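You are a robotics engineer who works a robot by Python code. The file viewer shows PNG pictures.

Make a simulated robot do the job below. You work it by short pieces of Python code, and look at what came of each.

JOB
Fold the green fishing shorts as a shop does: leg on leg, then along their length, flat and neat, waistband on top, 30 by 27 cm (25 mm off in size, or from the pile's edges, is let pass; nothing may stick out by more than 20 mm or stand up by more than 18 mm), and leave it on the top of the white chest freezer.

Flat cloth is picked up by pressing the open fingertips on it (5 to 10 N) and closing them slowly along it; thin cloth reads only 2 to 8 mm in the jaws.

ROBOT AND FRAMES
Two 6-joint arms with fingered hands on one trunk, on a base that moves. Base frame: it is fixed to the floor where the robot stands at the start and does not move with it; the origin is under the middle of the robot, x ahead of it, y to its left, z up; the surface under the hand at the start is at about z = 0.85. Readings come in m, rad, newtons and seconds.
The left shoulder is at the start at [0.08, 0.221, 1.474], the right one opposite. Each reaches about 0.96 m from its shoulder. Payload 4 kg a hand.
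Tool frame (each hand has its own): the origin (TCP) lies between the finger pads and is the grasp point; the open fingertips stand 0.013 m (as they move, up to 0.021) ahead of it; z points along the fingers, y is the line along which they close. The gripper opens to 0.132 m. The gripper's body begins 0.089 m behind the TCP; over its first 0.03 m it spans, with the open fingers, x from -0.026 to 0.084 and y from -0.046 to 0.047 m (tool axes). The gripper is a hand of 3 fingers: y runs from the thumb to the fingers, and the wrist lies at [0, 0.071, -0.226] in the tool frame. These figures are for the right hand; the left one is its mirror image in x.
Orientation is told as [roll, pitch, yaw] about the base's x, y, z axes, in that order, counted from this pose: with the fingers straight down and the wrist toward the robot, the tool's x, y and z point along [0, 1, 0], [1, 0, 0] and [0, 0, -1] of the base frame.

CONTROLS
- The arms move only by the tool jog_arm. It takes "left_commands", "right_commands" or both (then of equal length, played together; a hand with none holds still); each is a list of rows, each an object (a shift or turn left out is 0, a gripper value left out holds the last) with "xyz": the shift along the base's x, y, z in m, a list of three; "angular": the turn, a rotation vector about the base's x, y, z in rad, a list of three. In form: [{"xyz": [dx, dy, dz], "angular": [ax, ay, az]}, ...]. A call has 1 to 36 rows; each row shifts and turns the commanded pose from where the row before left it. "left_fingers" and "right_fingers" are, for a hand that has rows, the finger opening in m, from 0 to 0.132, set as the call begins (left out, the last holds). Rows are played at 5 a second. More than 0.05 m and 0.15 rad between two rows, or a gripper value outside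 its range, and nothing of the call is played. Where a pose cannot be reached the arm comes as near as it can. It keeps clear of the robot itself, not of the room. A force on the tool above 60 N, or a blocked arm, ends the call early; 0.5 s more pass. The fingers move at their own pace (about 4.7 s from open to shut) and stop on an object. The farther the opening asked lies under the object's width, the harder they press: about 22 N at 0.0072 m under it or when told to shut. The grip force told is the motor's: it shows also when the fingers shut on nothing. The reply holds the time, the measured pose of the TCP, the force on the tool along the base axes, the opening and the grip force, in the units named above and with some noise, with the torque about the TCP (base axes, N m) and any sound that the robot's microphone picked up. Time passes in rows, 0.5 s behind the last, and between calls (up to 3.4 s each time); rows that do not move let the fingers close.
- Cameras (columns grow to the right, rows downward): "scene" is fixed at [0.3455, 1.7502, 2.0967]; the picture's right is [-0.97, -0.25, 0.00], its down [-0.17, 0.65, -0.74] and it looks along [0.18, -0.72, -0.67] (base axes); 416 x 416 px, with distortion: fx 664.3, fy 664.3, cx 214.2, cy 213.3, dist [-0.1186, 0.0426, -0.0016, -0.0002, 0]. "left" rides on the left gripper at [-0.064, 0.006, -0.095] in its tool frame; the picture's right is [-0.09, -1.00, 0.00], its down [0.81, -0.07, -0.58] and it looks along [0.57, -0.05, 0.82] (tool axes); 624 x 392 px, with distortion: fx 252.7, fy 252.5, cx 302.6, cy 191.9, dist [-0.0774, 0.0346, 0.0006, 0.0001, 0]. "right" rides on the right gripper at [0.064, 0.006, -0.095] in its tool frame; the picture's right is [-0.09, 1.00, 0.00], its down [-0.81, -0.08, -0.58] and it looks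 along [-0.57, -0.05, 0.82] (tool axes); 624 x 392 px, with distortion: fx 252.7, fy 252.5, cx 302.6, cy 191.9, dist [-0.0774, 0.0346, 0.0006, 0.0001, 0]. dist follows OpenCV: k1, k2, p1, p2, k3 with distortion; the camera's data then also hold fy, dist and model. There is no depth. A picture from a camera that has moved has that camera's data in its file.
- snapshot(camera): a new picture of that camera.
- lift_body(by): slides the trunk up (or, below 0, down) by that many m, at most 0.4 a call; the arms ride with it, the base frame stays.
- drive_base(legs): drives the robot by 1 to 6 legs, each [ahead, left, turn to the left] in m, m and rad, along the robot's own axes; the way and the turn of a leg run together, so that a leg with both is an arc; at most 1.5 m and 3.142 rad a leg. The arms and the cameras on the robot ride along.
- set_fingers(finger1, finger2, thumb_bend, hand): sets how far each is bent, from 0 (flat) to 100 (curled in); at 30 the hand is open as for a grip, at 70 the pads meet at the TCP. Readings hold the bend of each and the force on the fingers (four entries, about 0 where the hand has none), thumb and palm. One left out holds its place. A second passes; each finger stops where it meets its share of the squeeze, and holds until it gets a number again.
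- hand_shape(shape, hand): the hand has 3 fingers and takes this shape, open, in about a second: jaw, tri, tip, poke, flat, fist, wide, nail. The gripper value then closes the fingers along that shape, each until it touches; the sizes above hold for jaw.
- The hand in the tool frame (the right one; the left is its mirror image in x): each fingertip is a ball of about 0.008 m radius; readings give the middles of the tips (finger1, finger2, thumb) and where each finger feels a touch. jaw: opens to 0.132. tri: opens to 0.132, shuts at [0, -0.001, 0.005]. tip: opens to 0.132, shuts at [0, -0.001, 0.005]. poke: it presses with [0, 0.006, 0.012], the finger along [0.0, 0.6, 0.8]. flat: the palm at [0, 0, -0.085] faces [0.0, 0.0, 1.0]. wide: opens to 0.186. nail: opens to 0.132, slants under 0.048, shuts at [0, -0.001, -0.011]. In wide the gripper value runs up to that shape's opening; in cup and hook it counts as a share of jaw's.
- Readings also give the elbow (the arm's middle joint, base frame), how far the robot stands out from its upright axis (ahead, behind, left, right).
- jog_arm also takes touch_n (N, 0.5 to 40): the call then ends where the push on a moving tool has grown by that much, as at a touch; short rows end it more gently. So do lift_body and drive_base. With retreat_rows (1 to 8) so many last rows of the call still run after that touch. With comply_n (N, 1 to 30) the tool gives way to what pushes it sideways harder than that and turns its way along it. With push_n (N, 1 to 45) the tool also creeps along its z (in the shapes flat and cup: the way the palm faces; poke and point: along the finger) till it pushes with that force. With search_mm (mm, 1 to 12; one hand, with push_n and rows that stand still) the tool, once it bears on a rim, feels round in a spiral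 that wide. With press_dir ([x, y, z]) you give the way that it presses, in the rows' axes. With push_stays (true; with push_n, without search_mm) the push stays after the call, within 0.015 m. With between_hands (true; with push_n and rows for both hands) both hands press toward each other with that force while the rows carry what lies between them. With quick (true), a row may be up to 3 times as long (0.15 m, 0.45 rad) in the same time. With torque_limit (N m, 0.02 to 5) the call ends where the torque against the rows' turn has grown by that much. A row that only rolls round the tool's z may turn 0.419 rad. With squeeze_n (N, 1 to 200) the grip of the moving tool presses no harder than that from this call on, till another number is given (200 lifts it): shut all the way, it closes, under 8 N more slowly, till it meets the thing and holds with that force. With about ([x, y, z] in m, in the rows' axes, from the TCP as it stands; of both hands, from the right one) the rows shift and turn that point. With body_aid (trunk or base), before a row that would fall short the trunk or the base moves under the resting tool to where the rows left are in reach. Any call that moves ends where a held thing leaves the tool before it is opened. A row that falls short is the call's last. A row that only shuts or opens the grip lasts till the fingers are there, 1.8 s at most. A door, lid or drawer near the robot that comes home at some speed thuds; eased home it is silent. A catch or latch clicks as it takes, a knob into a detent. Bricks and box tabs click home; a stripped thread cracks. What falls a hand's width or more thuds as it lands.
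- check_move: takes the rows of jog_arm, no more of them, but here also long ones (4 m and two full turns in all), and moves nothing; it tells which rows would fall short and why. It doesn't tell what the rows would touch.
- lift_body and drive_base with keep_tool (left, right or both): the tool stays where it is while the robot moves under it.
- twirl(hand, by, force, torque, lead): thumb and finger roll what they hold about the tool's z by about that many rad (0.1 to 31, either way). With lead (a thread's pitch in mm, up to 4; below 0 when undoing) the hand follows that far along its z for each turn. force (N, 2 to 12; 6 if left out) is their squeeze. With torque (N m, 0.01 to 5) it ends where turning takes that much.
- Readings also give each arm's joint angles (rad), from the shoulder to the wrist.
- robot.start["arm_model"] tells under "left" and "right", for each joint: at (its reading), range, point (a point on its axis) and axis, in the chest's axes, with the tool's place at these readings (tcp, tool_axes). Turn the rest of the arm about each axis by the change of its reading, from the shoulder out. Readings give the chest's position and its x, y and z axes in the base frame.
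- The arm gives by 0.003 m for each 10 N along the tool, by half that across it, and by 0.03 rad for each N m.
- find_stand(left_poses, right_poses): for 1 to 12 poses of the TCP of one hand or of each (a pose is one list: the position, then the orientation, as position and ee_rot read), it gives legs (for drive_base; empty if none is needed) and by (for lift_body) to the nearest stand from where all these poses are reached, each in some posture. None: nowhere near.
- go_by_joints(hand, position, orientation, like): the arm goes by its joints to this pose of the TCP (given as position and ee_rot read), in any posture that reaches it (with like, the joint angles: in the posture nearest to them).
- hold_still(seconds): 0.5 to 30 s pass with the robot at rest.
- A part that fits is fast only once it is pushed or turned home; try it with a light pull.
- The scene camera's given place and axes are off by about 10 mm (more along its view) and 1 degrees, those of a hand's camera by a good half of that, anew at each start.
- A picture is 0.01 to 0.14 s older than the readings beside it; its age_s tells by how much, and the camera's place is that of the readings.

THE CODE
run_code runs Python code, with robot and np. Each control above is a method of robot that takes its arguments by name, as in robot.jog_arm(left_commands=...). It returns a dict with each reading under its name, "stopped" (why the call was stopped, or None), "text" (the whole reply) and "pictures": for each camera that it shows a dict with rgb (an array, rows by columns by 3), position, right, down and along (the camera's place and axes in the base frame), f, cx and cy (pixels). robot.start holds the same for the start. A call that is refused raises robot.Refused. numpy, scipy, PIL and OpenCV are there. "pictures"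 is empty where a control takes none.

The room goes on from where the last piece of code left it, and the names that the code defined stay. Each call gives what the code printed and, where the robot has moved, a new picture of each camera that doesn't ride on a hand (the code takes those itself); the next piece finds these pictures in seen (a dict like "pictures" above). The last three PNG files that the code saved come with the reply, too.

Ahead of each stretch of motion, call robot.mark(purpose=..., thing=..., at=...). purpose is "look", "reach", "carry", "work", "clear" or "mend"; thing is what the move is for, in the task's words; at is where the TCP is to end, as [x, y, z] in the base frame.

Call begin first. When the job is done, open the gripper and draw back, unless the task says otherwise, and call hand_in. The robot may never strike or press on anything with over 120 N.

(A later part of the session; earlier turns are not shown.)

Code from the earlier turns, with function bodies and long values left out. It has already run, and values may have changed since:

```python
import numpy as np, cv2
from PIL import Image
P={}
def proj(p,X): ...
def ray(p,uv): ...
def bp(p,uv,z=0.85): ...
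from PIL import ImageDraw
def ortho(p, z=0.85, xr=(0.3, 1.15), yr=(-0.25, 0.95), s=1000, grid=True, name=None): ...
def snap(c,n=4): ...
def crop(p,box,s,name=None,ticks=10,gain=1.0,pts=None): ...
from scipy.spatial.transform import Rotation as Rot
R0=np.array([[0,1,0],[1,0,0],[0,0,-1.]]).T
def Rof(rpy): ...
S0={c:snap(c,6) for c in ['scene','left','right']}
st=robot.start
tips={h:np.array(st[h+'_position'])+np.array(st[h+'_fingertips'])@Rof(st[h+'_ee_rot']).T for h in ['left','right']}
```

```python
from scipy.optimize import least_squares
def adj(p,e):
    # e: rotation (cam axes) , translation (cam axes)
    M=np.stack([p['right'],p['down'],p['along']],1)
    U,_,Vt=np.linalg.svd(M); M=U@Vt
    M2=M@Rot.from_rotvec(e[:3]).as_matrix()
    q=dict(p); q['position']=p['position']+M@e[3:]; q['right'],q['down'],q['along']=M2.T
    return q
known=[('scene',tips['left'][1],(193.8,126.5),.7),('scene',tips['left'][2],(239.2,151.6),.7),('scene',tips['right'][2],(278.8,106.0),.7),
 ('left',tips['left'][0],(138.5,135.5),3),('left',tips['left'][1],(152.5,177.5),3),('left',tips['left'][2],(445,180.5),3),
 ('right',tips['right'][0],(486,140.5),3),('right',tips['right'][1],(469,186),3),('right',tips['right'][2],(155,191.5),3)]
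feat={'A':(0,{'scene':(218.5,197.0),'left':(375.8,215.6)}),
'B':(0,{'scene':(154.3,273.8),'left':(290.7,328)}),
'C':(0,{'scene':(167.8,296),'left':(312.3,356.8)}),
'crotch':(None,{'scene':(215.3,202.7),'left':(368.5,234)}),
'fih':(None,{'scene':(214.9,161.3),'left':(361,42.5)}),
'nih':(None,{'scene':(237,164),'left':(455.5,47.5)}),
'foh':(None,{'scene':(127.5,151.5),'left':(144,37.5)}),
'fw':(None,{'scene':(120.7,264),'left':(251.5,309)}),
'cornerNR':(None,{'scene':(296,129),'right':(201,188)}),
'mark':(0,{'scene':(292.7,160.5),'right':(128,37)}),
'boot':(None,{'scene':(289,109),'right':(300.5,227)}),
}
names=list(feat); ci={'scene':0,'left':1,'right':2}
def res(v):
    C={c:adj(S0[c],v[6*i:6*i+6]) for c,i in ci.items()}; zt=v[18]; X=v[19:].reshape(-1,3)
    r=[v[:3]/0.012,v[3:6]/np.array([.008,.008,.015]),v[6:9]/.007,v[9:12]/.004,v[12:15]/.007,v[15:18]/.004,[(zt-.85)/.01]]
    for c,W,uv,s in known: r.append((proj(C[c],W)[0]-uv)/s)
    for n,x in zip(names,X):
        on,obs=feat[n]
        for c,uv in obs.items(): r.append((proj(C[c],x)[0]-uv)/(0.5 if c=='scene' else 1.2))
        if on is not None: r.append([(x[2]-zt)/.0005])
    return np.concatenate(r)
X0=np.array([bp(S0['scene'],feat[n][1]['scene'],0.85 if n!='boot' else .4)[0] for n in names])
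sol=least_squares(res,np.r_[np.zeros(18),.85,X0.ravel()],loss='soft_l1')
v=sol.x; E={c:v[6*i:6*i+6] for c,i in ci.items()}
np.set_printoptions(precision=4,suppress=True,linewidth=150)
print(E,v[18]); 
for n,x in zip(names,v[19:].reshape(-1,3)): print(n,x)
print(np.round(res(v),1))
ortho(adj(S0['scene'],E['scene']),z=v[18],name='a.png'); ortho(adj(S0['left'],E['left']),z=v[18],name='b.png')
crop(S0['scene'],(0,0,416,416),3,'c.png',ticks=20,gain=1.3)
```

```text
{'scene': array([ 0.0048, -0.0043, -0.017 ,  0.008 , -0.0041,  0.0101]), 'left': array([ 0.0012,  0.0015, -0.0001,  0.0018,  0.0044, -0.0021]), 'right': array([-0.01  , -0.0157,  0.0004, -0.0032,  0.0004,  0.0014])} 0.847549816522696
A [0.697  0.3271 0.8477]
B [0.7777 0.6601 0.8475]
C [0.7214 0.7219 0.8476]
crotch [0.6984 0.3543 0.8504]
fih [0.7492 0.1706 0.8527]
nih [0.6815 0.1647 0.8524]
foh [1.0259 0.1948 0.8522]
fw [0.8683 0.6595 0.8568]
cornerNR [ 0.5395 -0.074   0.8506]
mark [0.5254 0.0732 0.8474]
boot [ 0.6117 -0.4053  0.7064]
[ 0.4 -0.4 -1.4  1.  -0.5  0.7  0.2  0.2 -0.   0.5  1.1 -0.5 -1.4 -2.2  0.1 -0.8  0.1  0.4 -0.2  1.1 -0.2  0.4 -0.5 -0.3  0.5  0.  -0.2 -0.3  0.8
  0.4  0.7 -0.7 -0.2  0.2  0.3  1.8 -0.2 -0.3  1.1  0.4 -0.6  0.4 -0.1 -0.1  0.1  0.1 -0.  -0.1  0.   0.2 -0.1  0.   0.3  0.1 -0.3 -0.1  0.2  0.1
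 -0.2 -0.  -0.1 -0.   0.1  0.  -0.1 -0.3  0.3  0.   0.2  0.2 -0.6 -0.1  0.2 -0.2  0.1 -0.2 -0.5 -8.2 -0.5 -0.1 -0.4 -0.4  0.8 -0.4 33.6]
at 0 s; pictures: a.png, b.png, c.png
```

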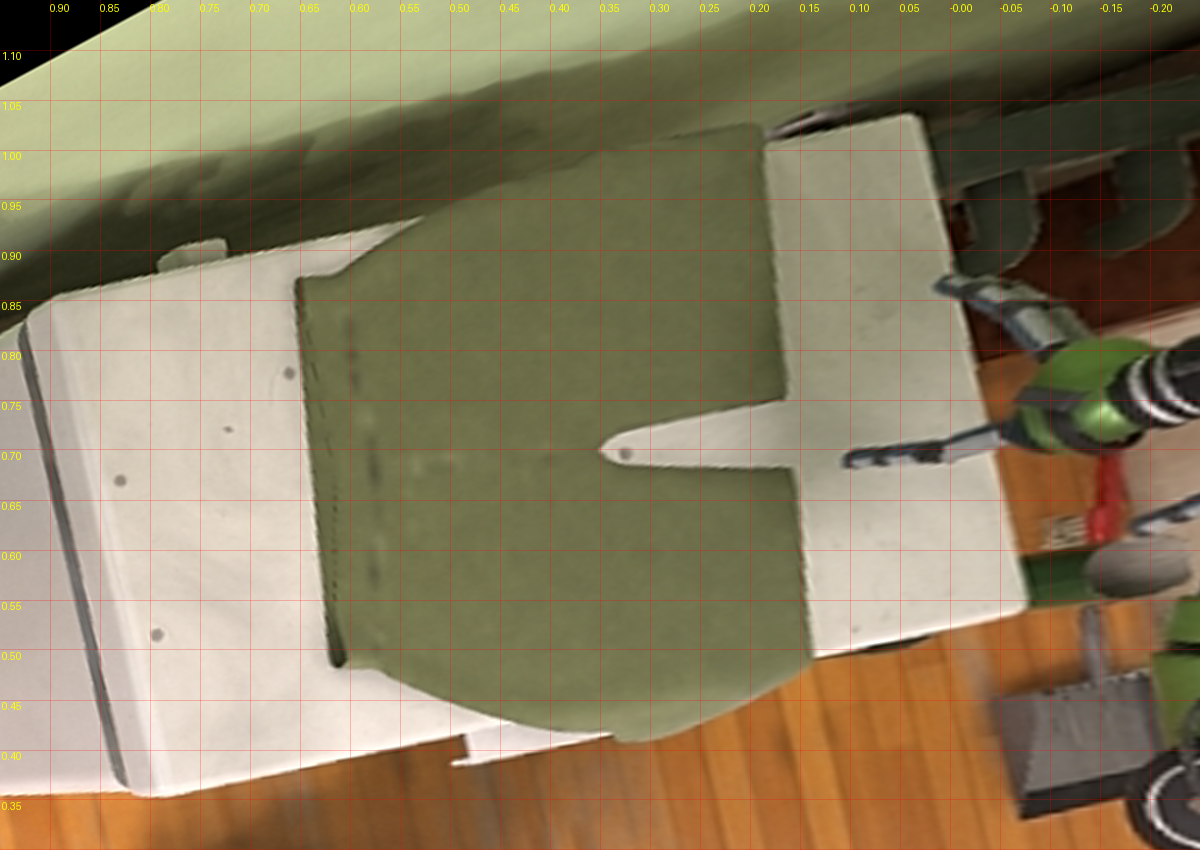

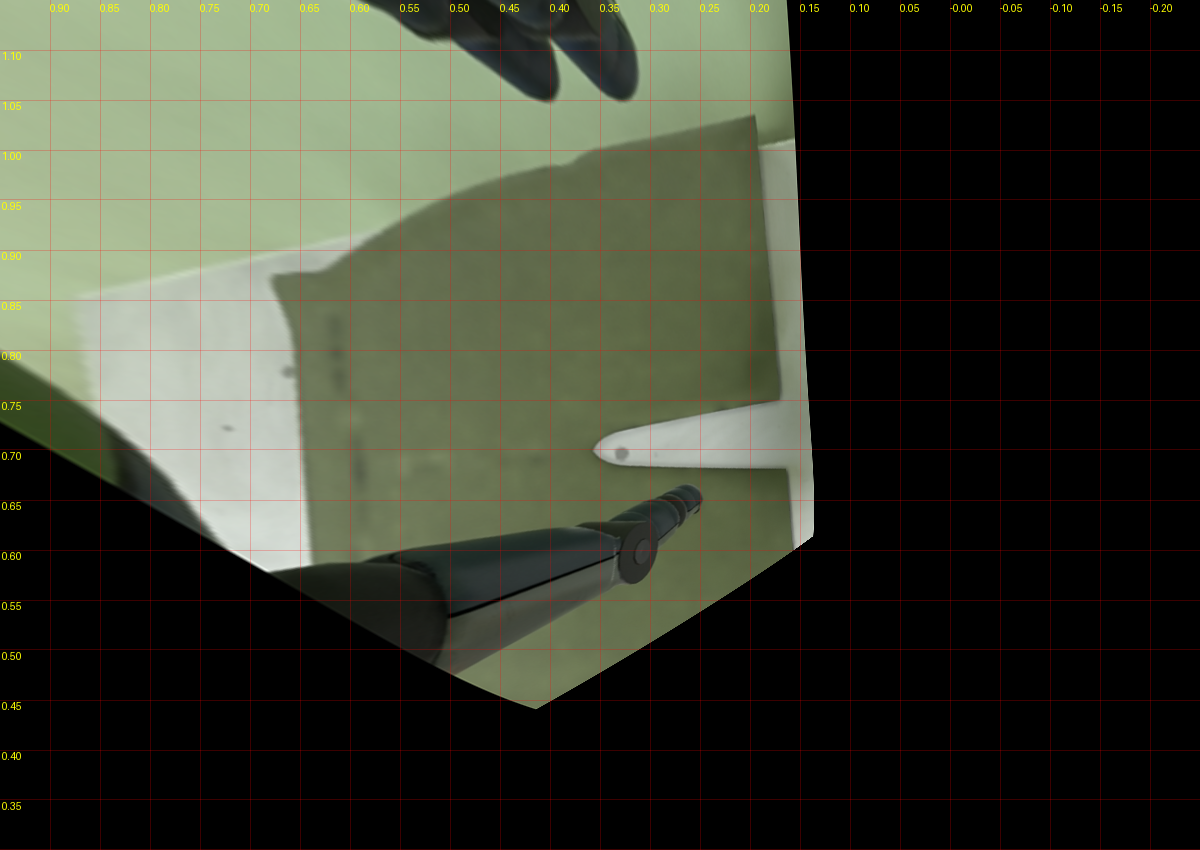

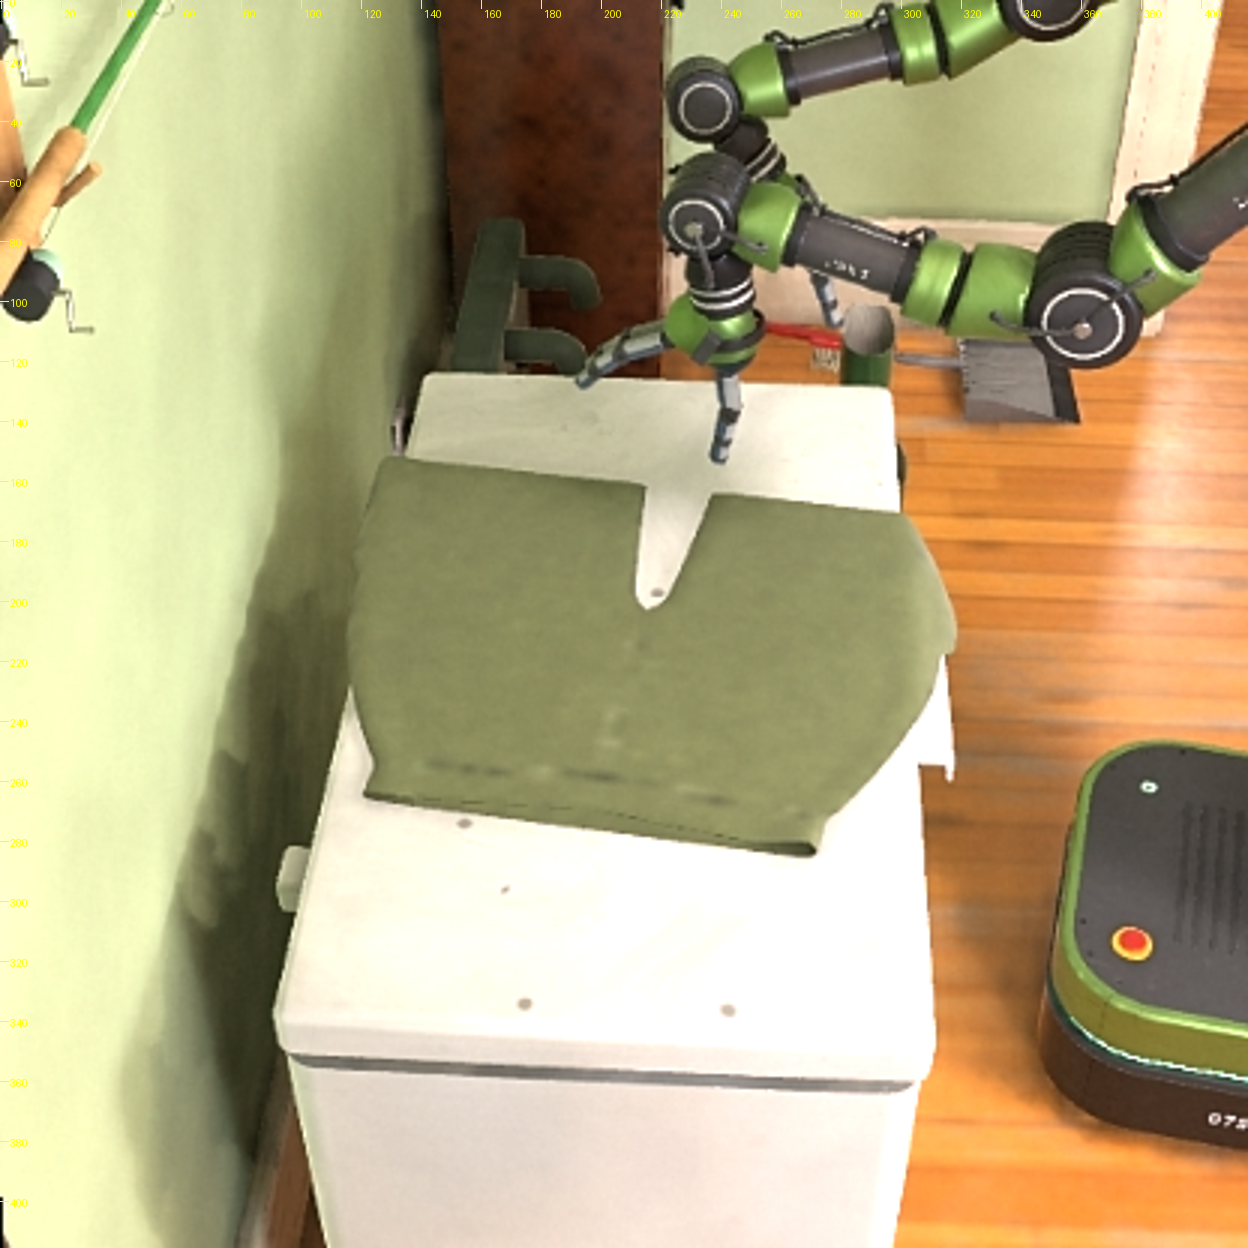

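```python
feat['boot']=(None,{'scene':(289,109),'right':(324,281.5)})
X0=np.array([bp(S0['scene'],feat[n][1]['scene'],0.85 if n!='boot' else .4)[0] for n in names])
sol=least_squares(res,np.r_[np.zeros(18),.85,X0.ravel()],loss='soft_l1')
v=sol.x; E={c:v[6*i:6*i+6] for c,i in ci.items()}
print(E,v[18]); 
F0=dict(zip(names,v[19:].reshape(-1,3)))
for n,x in F0.items(): print(n,x)
print(np.round(res(v),1))
ZT=v[18]
sc=adj(S0['scene'],E['scene'])
print('lid',bp(sc,[(141,123.5),(296,129),(311,346),(91.5,337)],ZT))
print('near waist',bp(sc,[(271.5,283)],ZT+.006))
print('baseboard floor',bp(sc,[(90,416),(98,365)],0)); 
for z in (.08,.1,.14): print('baseboard top',z,bp(sc,[(80,410),(95,352)],z))
rc=adj(S0['right'],E['right'])
print('baseboard floor right cam',bp(rc,[(444,130),(445,146)],0))
for z in (.25,.3,.35): print('base',z,bp(sc,[(352,300),(360,260),(380,247),(416,252),(355,325),(375,345),(416,357)],z)[:,:2].tolist())
print('handle',bp(sc,[(306,254),(317,259)],.82))
```

```text
{'scene': array([ 0.0074, -0.0027, -0.0164,  0.0048,  0.0003,  0.0149]), 'left': array([ 0.0013,  0.001 ,  0.0001,  0.0019,  0.0044, -0.0021]), 'right': array([ 0.0009, -0.0085, -0.0021, -0.0044,  0.0017,  0.0015])} 0.847854006424561
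A [0.6971 0.327  0.848 ]
B [0.7779 0.6597 0.8478]
C [0.7218 0.7215 0.8479]
crotch [0.6985 0.354  0.8507]
fih [0.749  0.1706 0.8534]
nih [0.6815 0.1647 0.853 ]
foh [1.025  0.1946 0.853 ]
fw [0.8682 0.6589 0.8571]
cornerNR [ 0.5403 -0.0734  0.8505]
mark [0.5255 0.0737 0.8477]
boot [ 0.6695 -0.88    0.4056]
[ 0.6 -0.2 -1.4  0.6  0.   1.   0.2  0.1  0.   0.5  1.1 -0.5  0.1 -1.2 -0.3 -1.1  0.4  0.4 -0.2  1.  -0.2  0.5 -0.4 -0.3  0.5  0.1 -0.2 -0.3  0.8
  0.4  0.7 -0.6 -0.   0.3  0.4  1.8 -0.4 -0.3  1.2  0.3 -0.6  0.4 -0.1 -0.1  0.1  0.1 -0.  -0.   0.   0.1 -0.1  0.   0.4  0.1 -0.3 -0.1  0.2  0.1
 -0.2 -0.  -0.2 -0.   0.1  0.  -0.1 -0.3  0.2  0.   0.2  0.1 -0.5 -0.1 -0.3  0.3 -0.2  0.3 -0.5 -7.8 -0.4 -0.1 -0.4  0.  -0.   0.  -0.1]
lid [[ 1.0396  0.0308  0.8479]
 [ 0.5403 -0.0784  0.8479]
 [ 0.3568  0.7791  0.8479]
 [ 0.8538  0.8904  0.8479]]
near waist [[0.4835 0.6161 0.8539]]
baseboard floor [[1.0729 0.6391 0.    ]
 [1.1283 0.4265 0.    ]]
baseboard top 0.08 [[1.0871 0.669  0.08  ]
 [1.1309 0.4257 0.08  ]]
baseboard top 0.1 [[1.0797 0.6797 0.1   ]
 [1.123  0.4388 0.1   ]]
baseboard top 0.14 [[1.0649 0.701  0.14  ]
 [1.1073 0.465  0.14  ]]
baseboard floor right cam [[ 1.2631 -0.3968  0.    ]
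 [ 1.2852 -0.4778  0.    ]]
base 0.25 [[0.2503157671093851, 0.07072190048928051], [0.24300327341445493, -0.14280544426373853], [0.17266176965769098, -0.23660455897715504], [0.030391217990578923, -0.24634592810501155], [0.2266428068451511, 0.18475926084941996], [0.14940951096159508, 0.2550588157595399], [0.007663444072985581, 0.27065966347240633]]
base 0.3 [[0.25285264996252194, 0.11613000258150463], [0.24573925279381997, -0.09158365475260855], [0.17731293004532742, -0.18282891045679794], [0.03891596429885974, -0.19230505231267636], [0.2298242309930604, 0.2270624792651399], [0.15469375824495907, 0.29544799530399324], [0.01680699718297729, 0.3106240803140896]]
base 0.35 [[0.2553895328156588, 0.16153810467372853], [0.24847523217318496, -0.040361865241479], [0.18196409043296383, -0.12905326193644107], [0.047440710607140446, -0.1382641765203414], [0.23300565514096971, 0.2693656976808594], [0.15997800552832303, 0.33583717484844633], [0.025950550292968944, 0.35058849715577267]]
handle [[0.4183 0.4573 0.82  ]
 [0.3868 0.4681 0.82  ]]
at 0 s; pictures: none, as the robot has not moved
```

```python
AM=robot.start['arm_model']; JI=[0,1,3,4,5,6]
def fk(h,q):
    m=AM[h]; R=np.eye(3); t=np.zeros(3); pts=[]; ax=[]
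    for j,qq in zip(JI,q):
        a=np.array(m['axis'][j]); a=a/np.linalg.norm(a); p=np.array(m['point'][j])
        pts.append(R@p+t); ax.append(R@a)
        Rj=Rot.from_rotvec(a*(qq-m['at'][j])).as_matrix()
        t=t+R@(p-Rj@p); R=R@Rj
    U,_,Vt=np.linalg.svd(np.array(m['tool_axes']).T)
    return R@np.array(m['tcp'])+t, R@U@Vt, np.array(pts), np.array(ax)
LIM={h:np.array([AM[h]['range'][j] for j in JI]) for h in AM}
CA=np.array(st['chest axes']).T; CP=np.array(st['chest position'])
def Rz(a): return Rot.from_euler('z',a).as_matrix()
def chest(base):
    x,y,th,dz=base
    return Rz(th)@CP+np.array([x,y,dz]), Rz(th)@CA
def ik(h,pos,R,base,q0):
    cp,cR=chest(base); p=cR.T@(pos-cp); Rt=cR.T@R; q=np.array(q0,float); lo,hi=LIM[h].T
    for it in range(60):
        t,Rr,pts,ax=fk(h,q)
        e=np.r_[p-t,0.3*Rot.from_matrix(Rt@Rr.T).as_rotvec()]
        if np.linalg.norm(e)<2e-4: break
        J=np.vstack([np.cross(ax,t-pts).T,0.3*ax.T])
        dq=np.linalg.solve(J.T@J+1e-4*np.eye(6),J.T@e)
        blk=((q<=lo+1e-6)&(dq<0))|((q>=hi-1e-6)&(dq>0))
        if blk.any():
            J[:,blk]=0; dq=np.linalg.solve(J.T@J+1e-4*np.eye(6),J.T@e)
        dq*=min(1,0.3/np.abs(dq).max()); q=np.clip(q+dq,lo,hi)
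    return q,np.linalg.norm(e),np.minimum(q-lo,hi-q).min(),(cR@pts.T).T+cp
TH=np.radians(12.3); N=np.array([np.cos(TH),np.sin(TH),0]); T=np.array([-np.sin(TH),np.cos(TH),0]); Z=np.array([0,0,1.])
U0=0.511
def W(u,w,z=0): return N*(u+U0)+T*w+Z*z
def UW(p): p=np.asarray(p); return np.stack([p[...,:2]@N[:2]-U0,p[...,:2]@T[:2],p[...,2]],-1)
def stand(u,w,dz=0,th=TH): p=W(u,w); return (p[0],p[1],th,dz)
def Rt(tilt,yaw): return Rof([0,-np.radians(tilt),np.radians(yaw)])
q0={h:np.array(st[h+'_joint angles'])[JI] for h in AM}
for h in AM: print(ik(h,np.array(st[h+'_position']),Rof(st[h+'_ee_rot']),(0,0,0,0),q0[h])[:3])
qd=q0['left']
def test(h,u,w,z,tilt,b,yaw=6):
    q,e,m,pts=ik(h,W(u,w,z),Rt(tilt,yaw),b,qd); print(h,(u,w,z,tilt),'q',q.round(2),'err %.3f marg %.2f'%(e,m),'elbow',UW(pts[2]).round(2),'wrist',UW(pts[4]).round(2))
for dz in (0,0.08):
    b=stand(-0.52,0.275,dz); print('dz',dz)
    test('right',-0.04,0.07,0.79,90,b); test('right',-0.065,0.07,0.87,70,b); test('right',-0.2,0.09,0.89,60,b); test('right',0.09,0.05,1.14,60,b); test('right',0.25,0.03,1.04,55,b)
    test('left',0.10,0.48,0.865,0,b); test('left',-0.03,0.5,0.88,10,b); test('left',0.14,0.48,1.02,30,b);test('left',0.24,0.47,0.97,25,b)
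for dz in (-0.08,-0.04,0,0.04):
    b=stand(-0.33,0.275,dz); print('dz',dz)
    test('right',0.25,0.03,1.04,40,b)
    for t in (0,10,20): test('right',0.37,0.01,0.875,t,b)
    test('left',0.24,0.47,0.97,15,b)
    for t in (-10,0): test('left',0.31,0.46,0.875,t,b)
```

```text
(array([ 0.0021,  0.6519,  1.0785,  0.0016, -1.9296, -0.0009]), np.float64(1.9185943969515222e-05), np.float64(0.07755713958251209))
(array([-0.3358,  1.0461,  0.3349,  0.2289, -2.0071,  0.3602]), np.float64(0.02152231394005199), np.float64(0.0))
dz 0
right (-0.04, 0.07, 0.79, 90) q [-0.23 -0.27  1.17 -1.36 -0.26  1.57] err 0.000 marg 0.88 elbow [-0.5   0.04  1.1 ] wrist [-0.26  0.09  0.86]
right (-0.065, 0.07, 0.87, 70) q [-0.19 -0.47  1.83 -0.2  -0.87  0.39] err 0.000 marg 0.69 elbow [-0.57  0.03  1.12] wrist [-0.25  0.09  1.01]
right (-0.2, 0.09, 0.89, 60) q [-0.58 -0.75  2.11 -0.25 -1.09  0.78] err 0.000 marg 0.40 elbow [-0.63 -0.07  1.17] wrist [-0.36  0.11  1.06]
right (0.09, 0.05, 1.14, 60) q [-0.04  0.15  2.16 -0.05 -1.97  0.12] err 0.000 marg 0.04 elbow [-0.35  0.06  1.11] wrist [-0.07  0.07  1.31]
right (0.25, 0.03, 1.04, 55) q [ 0.02  0.49  1.39 -0.02 -1.62  0.09] err 0.000 marg 0.39 elbow [-0.23  0.05  1.16] wrist [0.11 0.05 1.23]
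left (0.1, 0.48, 0.865, 0) q [-0.04  0.91  0.21 -0.05 -1.82 -0.07] err 0.000 marg 0.18 elbow [-0.12  0.48  1.27] wrist [0.17 0.47 1.09]
left (-0.03, 0.5, 0.88, 10) q [ 0.01  0.11  1.5  -0.07 -2.01 -0.14] err 0.052 marg 0.00 elbow [-0.36  0.5   1.11] wrist [-0.02  0.5   1.08]
left (0.14, 0.48, 1.02, 30) q [-0.02  0.42  1.48 -0.02 -2.01 -0.1 ] err 0.033 marg 0.00 elbow [-0.25  0.49  1.15] wrist [0.08 0.49 1.23]
left (0.24, 0.47, 0.97, 25) q [-0.03  0.86  0.66 -0.02 -1.78 -0.08] err 0.000 marg 0.23 elbow [-0.13  0.49  1.26] wrist [0.21 0.47 1.2 ]
dz 0.08
right (-0.04, 0.07, 0.79, 90) q [-0.23  0.05  0.43 -2.51 -0.44  2.78] err 0.000 marg 0.23 elbow [-0.39  0.07  1.18] wrist [-0.26  0.09  0.86]
right (-0.065, 0.07, 0.87, 70) q [-0.19 -0.38  1.51 -0.25 -0.65  0.46] err 0.000 marg 0.78 elbow [-0.54  0.03  1.19] wrist [-0.25  0.09  1.01]
right (-0.2, 0.09, 0.89, 60) q [-0.58 -0.66  1.82 -0.28 -0.91  0.84] err 0.000 marg 0.49 elbow [-0.61 -0.06  1.24] wrist [-0.36  0.11  1.06]
right (0.09, 0.05, 1.14, 60) q [-0.04  0.04  2.03 -0.05 -1.73  0.13] err 0.000 marg 0.28 elbow [-0.39  0.06  1.18] wrist [-0.07  0.07  1.31]
right (0.25, 0.03, 1.04, 55) q [ 0.02  0.47  1.19 -0.02 -1.39  0.1 ] err 0.000 marg 0.61 elbow [-0.24  0.05  1.24] wrist [0.11 0.05 1.23]
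left (0.1, 0.48, 0.865, 0) q [-0.04  0.9   0.03 -0.04 -1.62 -0.06] err 0.044 marg 0.00 elbow [-0.15  0.48  1.31] wrist [0.13 0.47 1.12]
left (-0.03, 0.5, 0.88, 10) q [ 0.    0.18  1.27 -0.06 -1.97 -0.12] err 0.000 marg 0.03 elbow [-0.33  0.5   1.19] wrist [0.   0.5  1.11]
left (0.14, 0.48, 1.02, 30) q [-0.02  0.41  1.34 -0.02 -1.93 -0.1 ] err 0.000 marg 0.08 elbow [-0.25  0.49  1.23] wrist [0.09 0.49 1.25]
left (0.24, 0.47, 0.97, 25) q [-0.03  1.06  0.03 -0.02 -1.35 -0.07] err 0.017 marg 0.00 elbow [-0.12  0.48  1.36] wrist [0.19 0.47 1.21]
dz -0.08
right (0.25, 0.03, 1.04, 40) q [ 0.03  0.11  2.09 -0.   -2.01  0.07] err 0.071 marg 0.00 elbow [-0.17  0.05  1.03] wrist [0.13 0.04 1.2 ]
right (0.37, 0.01, 0.875, 0) q [ 0.08  1.15  0.03  0.02 -1.86  0.03] err 0.026 marg 0.00 elbow [0.09 0.03 1.23] wrist [0.41 0.   1.11]
right (0.37, 0.01, 0.875, 10) q [ 0.07  0.9   0.54  0.02 -1.96  0.04] err 0.000 marg 0.05 elbow [0.07 0.03 1.19] wrist [0.4  0.01 1.11]
right (0.37, 0.01, 0.875, 20) q [ 0.07  0.69  0.94  0.01 -1.98  0.04] err 0.000 marg 0.03 elbow [0.02 0.04 1.13] wrist [0.36 0.01 1.11]
left (0.24, 0.47, 0.97, 15) q [-0.05  0.21  1.7  -0.03 -2.01 -0.08] err 0.134 marg 0.00 elbow [-0.14  0.49  1.04] wrist [0.2  0.47 1.11]
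left (0.31, 0.46, 0.875, -10) q [-0.07  1.12  0.03 -0.03 -1.94 -0.04] err 0.059 marg 0.00 elbow [0.08 0.47 1.22] wrist [0.4  0.45 1.09]
left (0.31, 0.46, 0.875, 0) q [-0.07  1.01  0.26 -0.03 -2.01 -0.04] err 0.019 marg 0.00 elbow [0.09 0.47 1.23] wrist [0.4  0.45 1.09]
dz -0.04
right (0.25, 0.03, 1.04, 40) q [ 0.03  0.11  2.02 -0.   -2.01  0.08] err 0.048 marg 0.00 elbow [-0.17  0.05  1.07] wrist [0.14 0.04 1.22]
right (0.37, 0.01, 0.875, 0) q [ 0.08  1.1   0.03  0.02 -1.82  0.03] err 0.045 marg 0.00 elbow [0.08 0.03 1.25] wrist [0.4  0.01 1.12]
right (0.37, 0.01, 0.875, 10) q [ 0.07  1.09  0.03  0.02 -1.64  0.03] err 0.008 marg 0.00 elbow [0.08 0.03 1.25] wrist [0.39 0.01 1.11]
right (0.37, 0.01, 0.875, 20) q [ 0.07  0.71  0.79  0.01 -1.85  0.04] err 0.000 marg 0.16 elbow [0.02 0.04 1.17] wrist [0.36 0.01 1.11]
left (0.24, 0.47, 0.97, 15) q [-0.05  0.24  1.6  -0.03 -2.01 -0.08] err 0.108 marg 0.00 elbow [-0.13  0.49  1.08] wrist [0.21 0.47 1.13]
left (0.31, 0.46, 0.875, -10) q [-0.07  1.07  0.03 -0.03 -1.88 -0.04] err 0.040 marg 0.00 elbow [0.07 0.47 1.24] wrist [0.39 0.45 1.1 ]
left (0.31, 0.46, 0.875, 0) q [-0.07  0.88  0.42 -0.03 -2.01 -0.04] err 0.002 marg 0.00 elbow [0.06 0.47 1.23] wrist [0.38 0.45 1.1 ]
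dz 0
right (0.25, 0.03, 1.04, 40) q [ 0.03  0.12  1.96 -0.   -2.01  0.08] err 0.025 marg 0.00 elbow [-0.17  0.05  1.11] wrist [0.15 0.04 1.24]
right (0.37, 0.01, 0.875, 0) q [ 0.08  1.06  0.03  0.02 -1.76  0.03] err 0.061 marg 0.00 elbow [0.07 0.03 1.28] wrist [0.38 0.01 1.13]
right (0.37, 0.01, 0.875, 10) q [ 0.07  1.04  0.03  0.02 -1.59  0.03] err 0.026 marg 0.00 elbow [0.07 0.03 1.27] wrist [0.38 0.01 1.12]
right (0.37, 0.01, 0.875, 20) q [ 0.07  0.77  0.55  0.01 -1.67  0.04] err 0.000 marg 0.34 elbow [0.04 0.03 1.23] wrist [0.36 0.01 1.11]
left (0.24, 0.47, 0.97, 15) q [-0.05  0.27  1.49 -0.03 -2.01 -0.07] err 0.081 marg 0.00 elbow [-0.11  0.49  1.12] wrist [0.23 0.47 1.15]
left (0.31, 0.46, 0.875, -10) q [-0.07  1.03  0.03 -0.03 -1.86 -0.03] err 0.044 marg 0.00 elbow [0.06 0.47 1.27] wrist [0.37 0.45 1.11]
left (0.31, 0.46, 0.875, 0) q [-0.07  1.02  0.03 -0.03 -1.75 -0.04] err 0.013 marg 0.00 elbow [0.06 0.47 1.26] wrist [0.37 0.45 1.11]
dz 0.04
right (0.25, 0.03, 1.04, 40) q [ 0.03  0.12  1.89 -0.   -2.01  0.08] err 0.001 marg 0.00 elbow [-0.17  0.05  1.15] wrist [0.16 0.04 1.26]
right (0.37, 0.01, 0.875, 0) q [ 0.08  1.01  0.03  0.02 -1.71  0.03] err 0.080 marg 0.00 elbow [0.06 0.03 1.3 ] wrist [0.37 0.01 1.14]
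right (0.37, 0.01, 0.875, 10) q [ 0.07  1.    0.03  0.02 -1.54  0.03] err 0.044 marg 0.00 elbow [0.06 0.03 1.3 ] wrist [0.36 0.01 1.13]
right (0.37, 0.01, 0.875, 20) q [ 0.07  0.97  0.03  0.01 -1.35  0.03] err 0.012 marg 0.00 elbow [0.05 0.03 1.29] wrist [0.35 0.01 1.12]
left (0.24, 0.47, 0.97, 15) q [-0.05  0.3   1.38 -0.03 -2.01 -0.07] err 0.053 marg 0.00 elbow [-0.1   0.49  1.17] wrist [0.24 0.47 1.17]
left (0.31, 0.46, 0.875, -10) q [-0.07  0.98  0.03 -0.03 -1.85 -0.03] err 0.068 marg 0.00 elbow [0.05 0.47 1.29] wrist [0.35 0.45 1.13]
left (0.31, 0.46, 0.875, 0) q [-0.07  0.97  0.03 -0.03 -1.69 -0.03] err 0.033 marg 0.00 elbow [0.05 0.47 1.29] wrist [0.35 0.45 1.12]
at 0 s; pictures: none, as the robot has not moved
```

```python
CORR=Rot.from_rotvec([0,0.0173,0]).as_matrix()
def chest(base):
    x,y,th,dz=base
    cp=CORR@(CP+np.array([0,0,dz])-np.array([0.08,0,0]))+np.array([0.08,0,0])
    return Rz(th)@cp+np.array([x,y,0]), Rz(th)@CORR@CA
for h in AM: print(ik(h,np.array(st[h+'_position']),Rof(st[h+'_ee_rot']),(0,0,0,0),q0[h])[:3])
last=dict(robot.start)
def pose(h): return np.array(last[h+'_position']),Rof(last[h+'_ee_rot'])
from scipy.interpolate import PchipInterpolator, CubicSpline
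from scipy.spatial.transform import Slerp
def path(start,wps,n,smooth=True):
    """wps: list of (fraction,pos,R); returns n poses"""
    ts=[0]+[w[0] for w in wps]; ps=np.array([start[0]]+[w[1] for w in wps]); Rs=Rot.from_matrix([start[1]]+[w[2] for w in wps])
    s=np.arange(1,n+1)/n*ts[-1]; s[-1]=ts[-1]
    pp=PchipInterpolator(ts,ps)(s) if (smooth and len(ts)>2) else np.stack([np.interp(s,ts,ps[:,i]) for i in range(3)],1)
    return list(zip(pp,Slerp(ts,Rs)(s).as_matrix()))
def rows(start,poses):
    out=[]; p,R=start
    for p2,R2 in poses:
        out.append({'xyz':[float(x) for x in p2-p],'angular':[float(x) for x in Rot.from_matrix(R2@R.T).as_rotvec()]}); p,R=p2,R2
    return out
def mx(r): return max(np.linalg.norm(x['xyz']) for x in r),max(np.linalg.norm(x['angular']) for x in r)
def curbase():
    x,y,th=last['robot x, y, heading']; return (x,y,th,last['chest position'][2]-CP[2])
def sim(h,poses,b=None,q=None,every=3,show=True):
    b=b or curbase(); q=np.array(last[h+'_joint angles'])[JI] if q is None else q
    for i,(p,R) in enumerate(poses):
        q,e,m,pts=ik(h,p,R,b,q)
        if show and (i%every==0 or i==len(poses)-1 or e>0.003): print(h,i,UW(p).round(3),'q',q.round(2),'err %.3f marg %.2f'%(e,m),'elb',UW(pts[2]).round(2),'wr',UW(pts[4]).round(2))
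    return q
def upd(r,full=False):
    global last
    last={**last,**r}
    if full: print(r['text'])
    else:
        print('stopped:',r['stopped'],'t',r.get('time_s'),'base',r.get('robot x, y, heading'),'chest',r.get('chest position'))
        for h in ('left','right'):
            print(h,'p',r[h+'_position'],'uw',UW(r[h+'_position']).round(4),'rpy',r[h+'_ee_rot'],'F',r[h+'_force'],'w',r[h+'_grip_width'],'gf',r[h+'_finger_force'],'q',r[h+'_joint angles'])
    return r
def Ry(tilt,yaw,az=5.3):
    # hand turned by yaw about the vertical, then leaned so that the fingers point toward azimuth az by tilt
    a=np.radians(az); ax=np.array([np.sin(a),-np.cos(a),0])
    return Rot.from_rotvec(ax*np.radians(tilt)).as_matrix()@Rz(np.radians(yaw))@R0
B1=stand(-0.52,0.235,0); print(B1)
def rel(p,b): return Rz(-b[2])@(p-np.array([b[0],b[1],0]))
pR=rel(W(-0.17,0.10,0.93),B1); print(pR, rel(W(0.11,0.47,0.95),B1))
PL=path(pose('left'),[(1,np.array([0.56,0.235,1.01]),Ry(5,85,0))],18)
PR=path(pose('right'),[(0.55,np.array([0.47,-0.09,0.985]),Ry(42,0,0)),(1,pR,Ry(62,-4,-4))],18)
sim('left',PL);sim('right',PR)
rl,rr=rows(pose('left'),PL),rows(pose('right'),PR); print(mx(rl),mx(rr))
print(robot.check_move(left_commands=rl,right_commands=rr)['text'])
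```

```text
(array([ 0.0022,  0.5857,  1.2224,  0.0016, -1.9901, -0.0008]), np.float64(1.336722849523663e-06), np.float64(0.017070345390965302))
(array([-0.346 ,  1.1004,  0.2312,  0.2324, -1.9676,  0.3626]), np.float64(0.00019128770437997644), np.float64(0.03956023377275697))
(np.float64(-0.05885555094453687), np.float64(0.22768843651581214), np.float64(0.21467549799530256), 0)
[ 0.35  -0.135  0.93 ] [0.63  0.235 0.95 ]
left 0 [0.238 0.064 0.986] q [ 0.02  0.57  1.24  0.04 -2.01  0.08] err 0.004 marg 0.00 elb [-0.14  0.14  1.18] wr [0.2  0.08 1.22]
left 1 [0.229 0.067 0.987] q [ 0.02  0.56  1.26  0.09 -2.01  0.17] err 0.012 marg 0.00 elb [-0.14  0.15  1.17] wr [0.19 0.08 1.21]
left 2 [0.22  0.07  0.989] q [ 0.02  0.54  1.28  0.13 -2.01  0.26] err 0.018 marg 0.00 elb [-0.15  0.15  1.17] wr [0.19 0.08 1.21]
left 3 [0.211 0.072 0.99 ] q [ 0.03  0.52  1.3   0.18 -2.01  0.35] err 0.024 marg 0.00 elb [-0.15  0.15  1.16] wr [0.18 0.09 1.21]
left 4 [0.202 0.075 0.991] q [ 0.04  0.5   1.33  0.23 -2.01  0.44] err 0.029 marg 0.00 elb [-0.16  0.15  1.16] wr [0.18 0.09 1.21]
left 5 [0.193 0.078 0.993] q [ 0.04  0.48  1.36  0.28 -2.01  0.54] err 0.032 marg 0.00 elb [-0.16  0.16  1.16] wr [0.17 0.1  1.2 ]
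left 6 [0.184 0.081 0.994] q [ 0.05  0.46  1.4   0.32 -2.01  0.63] err 0.035 marg 0.00 elb [-0.17  0.16  1.15] wr [0.16 0.1  1.2 ]
left 7 [0.175 0.083 0.996] q [ 0.06  0.43  1.43  0.37 -2.01  0.73] err 0.037 marg 0.00 elb [-0.18  0.16  1.15] wr [0.16 0.11 1.2 ]
left 8 [0.166 0.086 0.997] q [ 0.06  0.41  1.47  0.42 -2.01  0.82] err 0.037 marg 0.00 elb [-0.18  0.16  1.14] wr [0.15 0.11 1.21]
left 9 [0.158 0.089 0.999] q [ 0.07  0.39  1.51  0.47 -2.01  0.92] err 0.037 marg 0.00 elb [-0.19  0.17  1.14] wr [0.14 0.12 1.21]
left 10 [0.149 0.091 1.   ] q [ 0.09  0.37  1.54  0.51 -2.01  1.01] err 0.035 marg 0.00 elb [-0.2   0.17  1.14] wr [0.14 0.12 1.21]
left 11 [0.14  0.094 1.001] q [ 0.1   0.35  1.58  0.56 -2.01  1.1 ] err 0.033 marg 0.00 elb [-0.2   0.17  1.13] wr [0.13 0.13 1.21]
left 12 [0.131 0.097 1.003] q [ 0.11  0.33  1.62  0.6  -2.01  1.19] err 0.030 marg 0.00 elb [-0.21  0.18  1.13] wr [0.12 0.14 1.22]
left 13 [0.122 0.1   1.004] q [ 0.13  0.32  1.65  0.64 -2.01  1.28] err 0.026 marg 0.00 elb [-0.22  0.18  1.13] wr [0.11 0.15 1.22]
left 14 [0.113 0.102 1.006] q [ 0.14  0.3   1.69  0.68 -2.01  1.37] err 0.022 marg 0.00 elb [-0.22  0.18  1.12] wr [0.11 0.15 1.22]
left 15 [0.104 0.105 1.007] q [ 0.16  0.28  1.72  0.71 -2.01  1.45] err 0.016 marg 0.00 elb [-0.23  0.18  1.12] wr [0.1  0.16 1.23]
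left 16 [0.095 0.108 1.009] q [ 0.18  0.27  1.75  0.75 -2.01  1.53] err 0.011 marg 0.00 elb [-0.23  0.19  1.12] wr [0.09 0.17 1.23]
left 17 [0.086 0.11  1.01 ] q [ 0.19  0.25  1.79  0.78 -2.01  1.61] err 0.004 marg 0.00 elb [-0.24  0.19  1.12] wr [0.09 0.18 1.23]
right 0 [ 0.117 -0.141  0.984] q [-0.36  1.01  0.38  0.22 -2.01  0.38] err 0.028 marg 0.00 elb [-0.13 -0.19  1.3 ] wr [ 0.2  -0.15  1.2 ]
right 1 [ 0.094 -0.148  0.984] q [-0.36  0.92  0.53  0.2  -2.01  0.4 ] err 0.056 marg 0.00 elb [-0.14 -0.19  1.27] wr [ 0.19 -0.14  1.19]
right 2 [ 0.07  -0.154  0.984] q [-0.38  0.54  1.16  0.18 -2.01  0.45] err 0.073 marg 0.00 elb [-0.24 -0.2   1.17] wr [ 0.1  -0.15  1.17]
right 3 [ 0.048 -0.16   0.985] q [-0.39  0.34  1.47  0.16 -2.01  0.45] err 0.070 marg 0.00 elb [-0.3  -0.21  1.13] wr [ 0.03 -0.16  1.17]
right 4 [ 0.026 -0.166  0.985] q [-0.39  0.22  1.66  0.12 -2.01  0.45] err 0.062 marg 0.00 elb [-0.35 -0.22  1.11] wr [-0.01 -0.16  1.18]
right 5 [ 0.005 -0.171  0.985] q [-0.4   0.12  1.8   0.09 -2.01  0.44] err 0.050 marg 0.00 elb [-0.38 -0.22  1.11] wr [-0.05 -0.16  1.18]
right 6 [-0.016 -0.176  0.985] q [-0.41  0.04  1.91  0.06 -2.01  0.43] err 0.036 marg 0.00 elb [-0.41 -0.23  1.1 ] wr [-0.08 -0.17  1.19]
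right 7 [-0.035 -0.181  0.985] q [-0.42 -0.03  2.01  0.03 -2.01  0.43] err 0.021 marg 0.00 elb [-0.44 -0.23  1.1 ] wr [-0.11 -0.17  1.2 ]
right 8 [-0.054 -0.185  0.985] q [-0.44 -0.09  2.1   0.01 -2.01  0.44] err 0.005 marg 0.00 elb [-0.46 -0.24  1.1 ] wr [-0.14 -0.17  1.2 ]
right 9 [-0.073 -0.188  0.985] q [-0.46 -0.17  2.17 -0.03 -1.94  0.45] err 0.000 marg 0.06 elb [-0.49 -0.25  1.1 ] wr [-0.17 -0.17  1.2 ]
right 12 [-0.124 -0.197  0.974] q [-0.54 -0.4   2.27 -0.1  -1.71  0.54] err 0.000 marg 0.30 elb [-0.57 -0.27  1.12] wr [-0.25 -0.17  1.17]
right 15 [-0.17  -0.204  0.95 ] q [-0.69 -0.59  2.25 -0.21 -1.42  0.75] err 0.000 marg 0.31 elb [-0.62 -0.32  1.14] wr [-0.32 -0.16  1.13]
right 17 [-0.198 -0.206  0.93 ] q [-0.86 -0.68  2.19 -0.33 -1.27  0.98] err 0.000 marg 0.38 elb [-0.63 -0.36  1.16] wr [-0.36 -0.16  1.1 ]
(np.float64(0.009426980585689318), np.float64(0.08486596081528514)) (np.float64(0.025421881365044943), np.float64(0.07353995569576326))
left hand would fall short: row 3, 4, 5, 6, 7, 8, 9, 10, 11, 12, 13, 14, 16 (row 3: joint 5 at its end (1 is at the shoulder); short by 0.006 m and 0.035 rad; another posture of the arm reaches the last pose; with body_aid the robot looks for a place from which the rows are in reach)
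right hand would fall short: row 1, 2, 3, 4, 5, 6, 7, 8, 9, 10, 11, 12, 13, 14, 15, 16, 17, 18 (row 1: joint 5 at its end (1 is at the shoulder); short by 0.024 m and 0.07 rad; another posture of the arm reaches the last pose; with body_aid the robot looks for a place from which the rows are in reach)
left fingertips at the last pose, as now bent (base frame): [[0.577, 0.306, 1.007], [0.553, 0.308, 1.005], [0.552, 0.159, 1.005]]
right fingertips at the last pose, as now bent (base frame): [[0.376, -0.13, 0.998], [0.375, -0.154, 0.998], [0.311, -0.137, 0.864]]
at 0 s; pictures: scene
```

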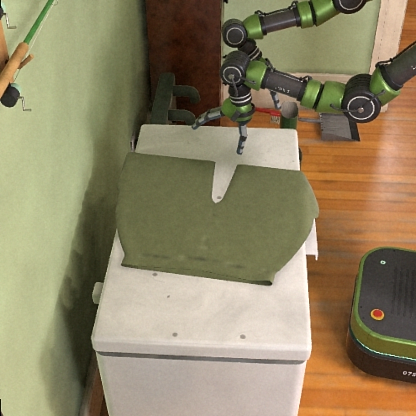

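```python
def fkw(h,q,b):
    cp,cR=chest(b); t,R,pts,ax=fk(h,q); return cR@t+cp, cR@R
def curq(h): return np.array(last[h+'_joint angles'])[JI]
def jpath(h,pos,R,n,b=None,qs=None,seed=None,start=None,ease=True):
    b=b or curbase(); qs=curq(h) if qs is None else qs; start=start or pose(h)
    qe,e,m,_=ik(h,pos,R,b,qs if seed is None else seed)
    print(h,'goal q',qe.round(2),'err %.4f marg %.2f'%(e,m))
    p0,R0_=fkw(h,qs,b); dp=start[0]-p0; dr=Rot.from_matrix(start[1]@R0_.T).as_rotvec()
    out=[]
    for i in range(1,n+1):
        s=i/n
        if ease: s=0.6*s+0.4*(3*s*s-2*s**3)
        p,Rr=fkw(h,qs+(qe-qs)*s,b); out.append((p+dp*(1-s),Rot.from_rotvec(dr*(1-s)).as_matrix()@Rr))
    return out
PL=jpath('left',np.array([0.58,0.235,0.99]),Ry(8,100,0),16,seed=np.array([.2,.25,1.7,.7,-1.8,1.8]))
PR=jpath('right',np.array([0.47,-0.04,0.97]),Ry(50,0,0),16)
print(np.array([p for p,_ in PL])[::3]);print(np.array([p for p,_ in PR])[::3])
rl,rr=rows(pose('left'),PL),rows(pose('right'),PR); print(mx(rl),mx(rr))
print(robot.check_move(left_commands=rl,right_commands=rr)['text'])
```

```text
left goal q [ 0.2   0.21  1.78  0.75 -1.78  1.73] err 0.0000 marg 0.23
right goal q [-0.65 -0.18  2.08 -0.12 -1.75  0.61] err 0.0000 marg 0.26
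[[0.7258 0.2259 0.984 ]
 [0.7147 0.2419 0.9828]
 [0.6892 0.2563 0.9812]
 [0.6516 0.2598 0.9803]
 [0.6115 0.25   0.9832]
 [0.5801 0.235  0.99  ]]
[[ 0.6662  0.0119  0.9701]
 [ 0.6559  0.0223  0.9264]
 [ 0.6235  0.0244  0.8956]
 [ 0.5716  0.0117  0.896 ]
 [ 0.5147 -0.0136  0.9275]
 [ 0.47   -0.04    0.9701]]
(np.float64(0.0139502669459247), np.float64(0.13598896479889852)) (np.float64(0.024392930193274025), np.float64(0.06574198854970699))
every row is in reach
left fingertips at the last pose, as now bent (base frame): [[0.578, 0.309, 0.985], [0.554, 0.305, 0.982], [0.591, 0.16, 0.988]]
right fingertips at the last pose, as now bent (base frame): [[0.509, -0.033, 1.03], [0.509, -0.057, 1.03], [0.418, -0.045, 0.912]]
at 0 s; pictures: scene
```

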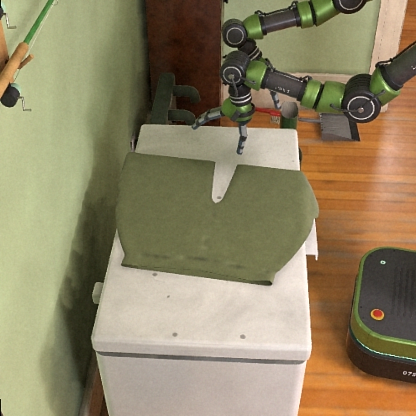

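```python
p0,Rr0=pose('right'); pe=np.array([0.47,-0.04,0.975]); n=16
PR=[]
for i in range(1,n+1):
    s=i/n; sp=3*s*s-2*s**3; stt=1-(1-s)**1.8
    PR.append((p0+(pe-p0)*sp,Ry(50*stt,0,0)))
sim('right',PR,every=4)
rr=rows(pose('right'),PR); print(mx(rr))
c=robot.check_move(left_commands=rl,right_commands=rr)['text']; print(c)
if 'every row is in reach' in c:
    robot.mark(purpose='reach',thing='green fishing shorts, near side',at=[0.49,0.59,0.87])
    r=upd(robot.jog_arm(left_commands=rl,right_commands=rr,left_fingers=0.07,right_fingers=0.08))
    S1={c:snap(c,3) for c in ['left','right']}
    crop(S1['left'],(0,0,624,392),2,'a.png',ticks=20,gain=1.3); crop(S1['right'],(0,0,624,392),2,'b.png',ticks=20)
```

```text
right 0 [ 0.14  -0.134  0.983] q [-0.36  0.99  0.46  0.22 -2.01  0.4 ] err 0.011 marg 0.00 elb [-0.13 -0.19  1.29] wr [ 0.2  -0.14  1.21]
right 1 [ 0.133 -0.134  0.983] q [-0.38  0.88  0.65  0.19 -2.01  0.42] err 0.025 marg 0.00 elb [-0.15 -0.19  1.26] wr [ 0.18 -0.13  1.2 ]
right 2 [ 0.123 -0.134  0.982] q [-0.4   0.72  0.94  0.17 -2.01  0.45] err 0.032 marg 0.00 elb [-0.19 -0.19  1.21] wr [ 0.15 -0.13  1.2 ]
right 3 [ 0.11  -0.135  0.982] q [-0.41  0.57  1.19  0.14 -2.01  0.46] err 0.031 marg 0.00 elb [-0.23 -0.19  1.17] wr [ 0.1  -0.13  1.2 ]
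right 4 [ 0.095 -0.135  0.981] q [-0.43  0.45  1.38  0.11 -2.01  0.47] err 0.026 marg 0.00 elb [-0.27 -0.2   1.15] wr [ 0.06 -0.13  1.2 ]
right 5 [ 0.078 -0.135  0.981] q [-0.45  0.36  1.53  0.08 -2.01  0.48] err 0.019 marg 0.00 elb [-0.3  -0.2   1.13] wr [ 0.03 -0.12  1.2 ]
right 6 [ 0.06  -0.136  0.98 ] q [-0.47  0.28  1.65  0.06 -2.01  0.49] err 0.010 marg 0.00 elb [-0.33 -0.2   1.12] wr [-0.   -0.12  1.2 ]
right 8 [ 0.022 -0.137  0.978] q [-0.51  0.13  1.83  0.   -1.97  0.51] err 0.000 marg 0.03 elb [-0.38 -0.21  1.11] wr [-0.06 -0.12  1.2 ]
right 12 [-0.042 -0.139  0.976] q [-0.61 -0.11  2.05 -0.09 -1.82  0.58] err 0.000 marg 0.19 elb [-0.47 -0.24  1.1 ] wr [-0.16 -0.11  1.18]
right 15 [-0.06  -0.139  0.975] q [-0.65 -0.18  2.09 -0.12 -1.76  0.61] err 0.000 marg 0.25 elb [-0.49 -0.25  1.1 ] wr [-0.18 -0.11  1.17]
(np.float64(0.01887066475969885), np.float64(0.09075625225896664))
right hand would fall short: row 1, 2, 3, 4, 5, 6, 7, 8, 9, 10, 11, 12, 13, 14, 15 (row 1: joint 5 at its end (1 is at the shoulder); short by 0.003 m and 0.07 rad; another posture of the arm reaches the last pose; with body_aid the robot looks for a place from which the rows are in reach)
left fingertips at the last pose, as now bent (base frame): [[0.578, 0.309, 0.985], [0.554, 0.305, 0.982], [0.591, 0.16, 0.988]]
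right fingertips at the last pose, as now bent (base frame): [[0.508, -0.033, 1.035], [0.508, -0.057, 1.034], [0.417, -0.044, 0.917]]
at 0 s; pictures: scene
```

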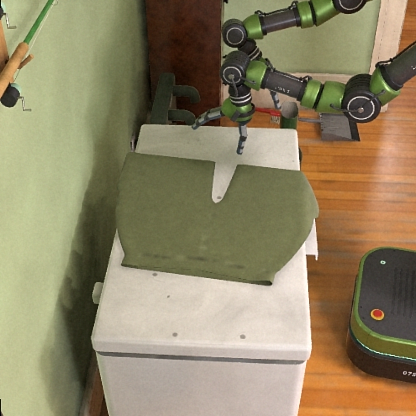

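```python
from scipy.optimize import brentq
def jpath_z(h,pos,R,n,b=None,qs=None,seed=None,start=None,zf=None):
    b=b or curbase(); qs=curq(h) if qs is None else qs; start=start or pose(h)
    qe,e,m,_=ik(h,pos,R,b,qs if seed is None else seed)
    print(h,'goal q',qe.round(2),'err %.4f marg %.2f'%(e,m))
    p0,R0_=fkw(h,qs,b); dp=start[0]-p0; dr=Rot.from_matrix(start[1]@R0_.T).as_rotvec(); out=[]
    for i in range(1,n+1):
        s=i/n; s=0.6*s+0.4*(3*s*s-2*s**3); q=qs+(qe-qs)*s
        zt=(p0[2]+(pos[2]-p0[2])*s) if zf is None else zf(s)
        e1=np.eye(6)[1]
        d=brentq(lambda d: fkw(h,q+d*e1,b)[0][2]-zt,-0.5,0.6)
        p,Rr=fkw(h,q+d*e1,b); out.append((p+dp*(1-s),Rot.from_rotvec(dr*(1-s)).as_matrix()@Rr))
    return out
PR=jpath_z('right',np.array([0.47,-0.04,0.975]),Ry(50,0,0),16)
print(np.array([p for p,_ in PR])[::3])
rr=rows(pose('right'),PR); print(mx(rr))
c=robot.check_move(left_commands=rl,right_commands=rr)['text']; print(c)
if 'every row is in reach' in c:
    robot.mark(purpose='reach',thing='green fishing shorts, near side',at=[0.49,0.59,0.87])
    r=upd(robot.jog_arm(left_commands=rl,right_commands=rr,left_fingers=0.07,right_fingers=0.08))
    S1={c:snap(c,3) for c in ['left','right']}
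    crop(S1['left'],(0,0,624,392),2,'a.png',ticks=20,gain=1.3); crop(S1['right'],(0,0,624,392),2,'b.png',ticks=20)
```

```text
right goal q [-0.65 -0.18  2.09 -0.12 -1.76  0.61] err 0.0000 marg 0.25
[[ 0.6758  0.0154  0.9828]
 [ 0.6976  0.0398  0.9814]
 [ 0.6883  0.0567  0.9797]
 [ 0.6369  0.0498  0.9778]
 [ 0.5546  0.0132  0.9762]
 [ 0.47   -0.04    0.975 ]]
(np.float64(0.03435427395050987), np.float64(0.07632328126085913))
every row is in reach
left fingertips at the last pose, as now bent (base frame): [[0.578, 0.309, 0.985], [0.554, 0.305, 0.982], [0.591, 0.16, 0.988]]
right fingertips at the last pose, as now bent (base frame): [[0.508, -0.033, 1.035], [0.509, -0.057, 1.035], [0.417, -0.045, 0.917]]
stopped: None t 4.6 base [-0.001, -0.002, -0.004] chest [0.0225, 0.0009, 1.4764]
left p [0.5771, 0.234, 0.9911] uw [0.1027 0.1057 0.9911] rpy [-0.134, 0.026, 1.742] F [0.1, 0.3, -0.7] w 0.0693 gf 0.1 q [0.187, 0.209, 0.0, 1.777, 0.747, -1.777, 1.742]
right p [0.4592, -0.0453, 0.9787] uw [-0.072  -0.1421  0.9787] rpy [0.012, -0.918, -0.003] F [-0.4, 1.3, -2.1] w 0.0804 gf 0.1 q [-0.654, -0.241, 0.0, 2.136, -0.136, -1.702, 0.618]
at 5 s; pictures: scene, a.png, b.png
```

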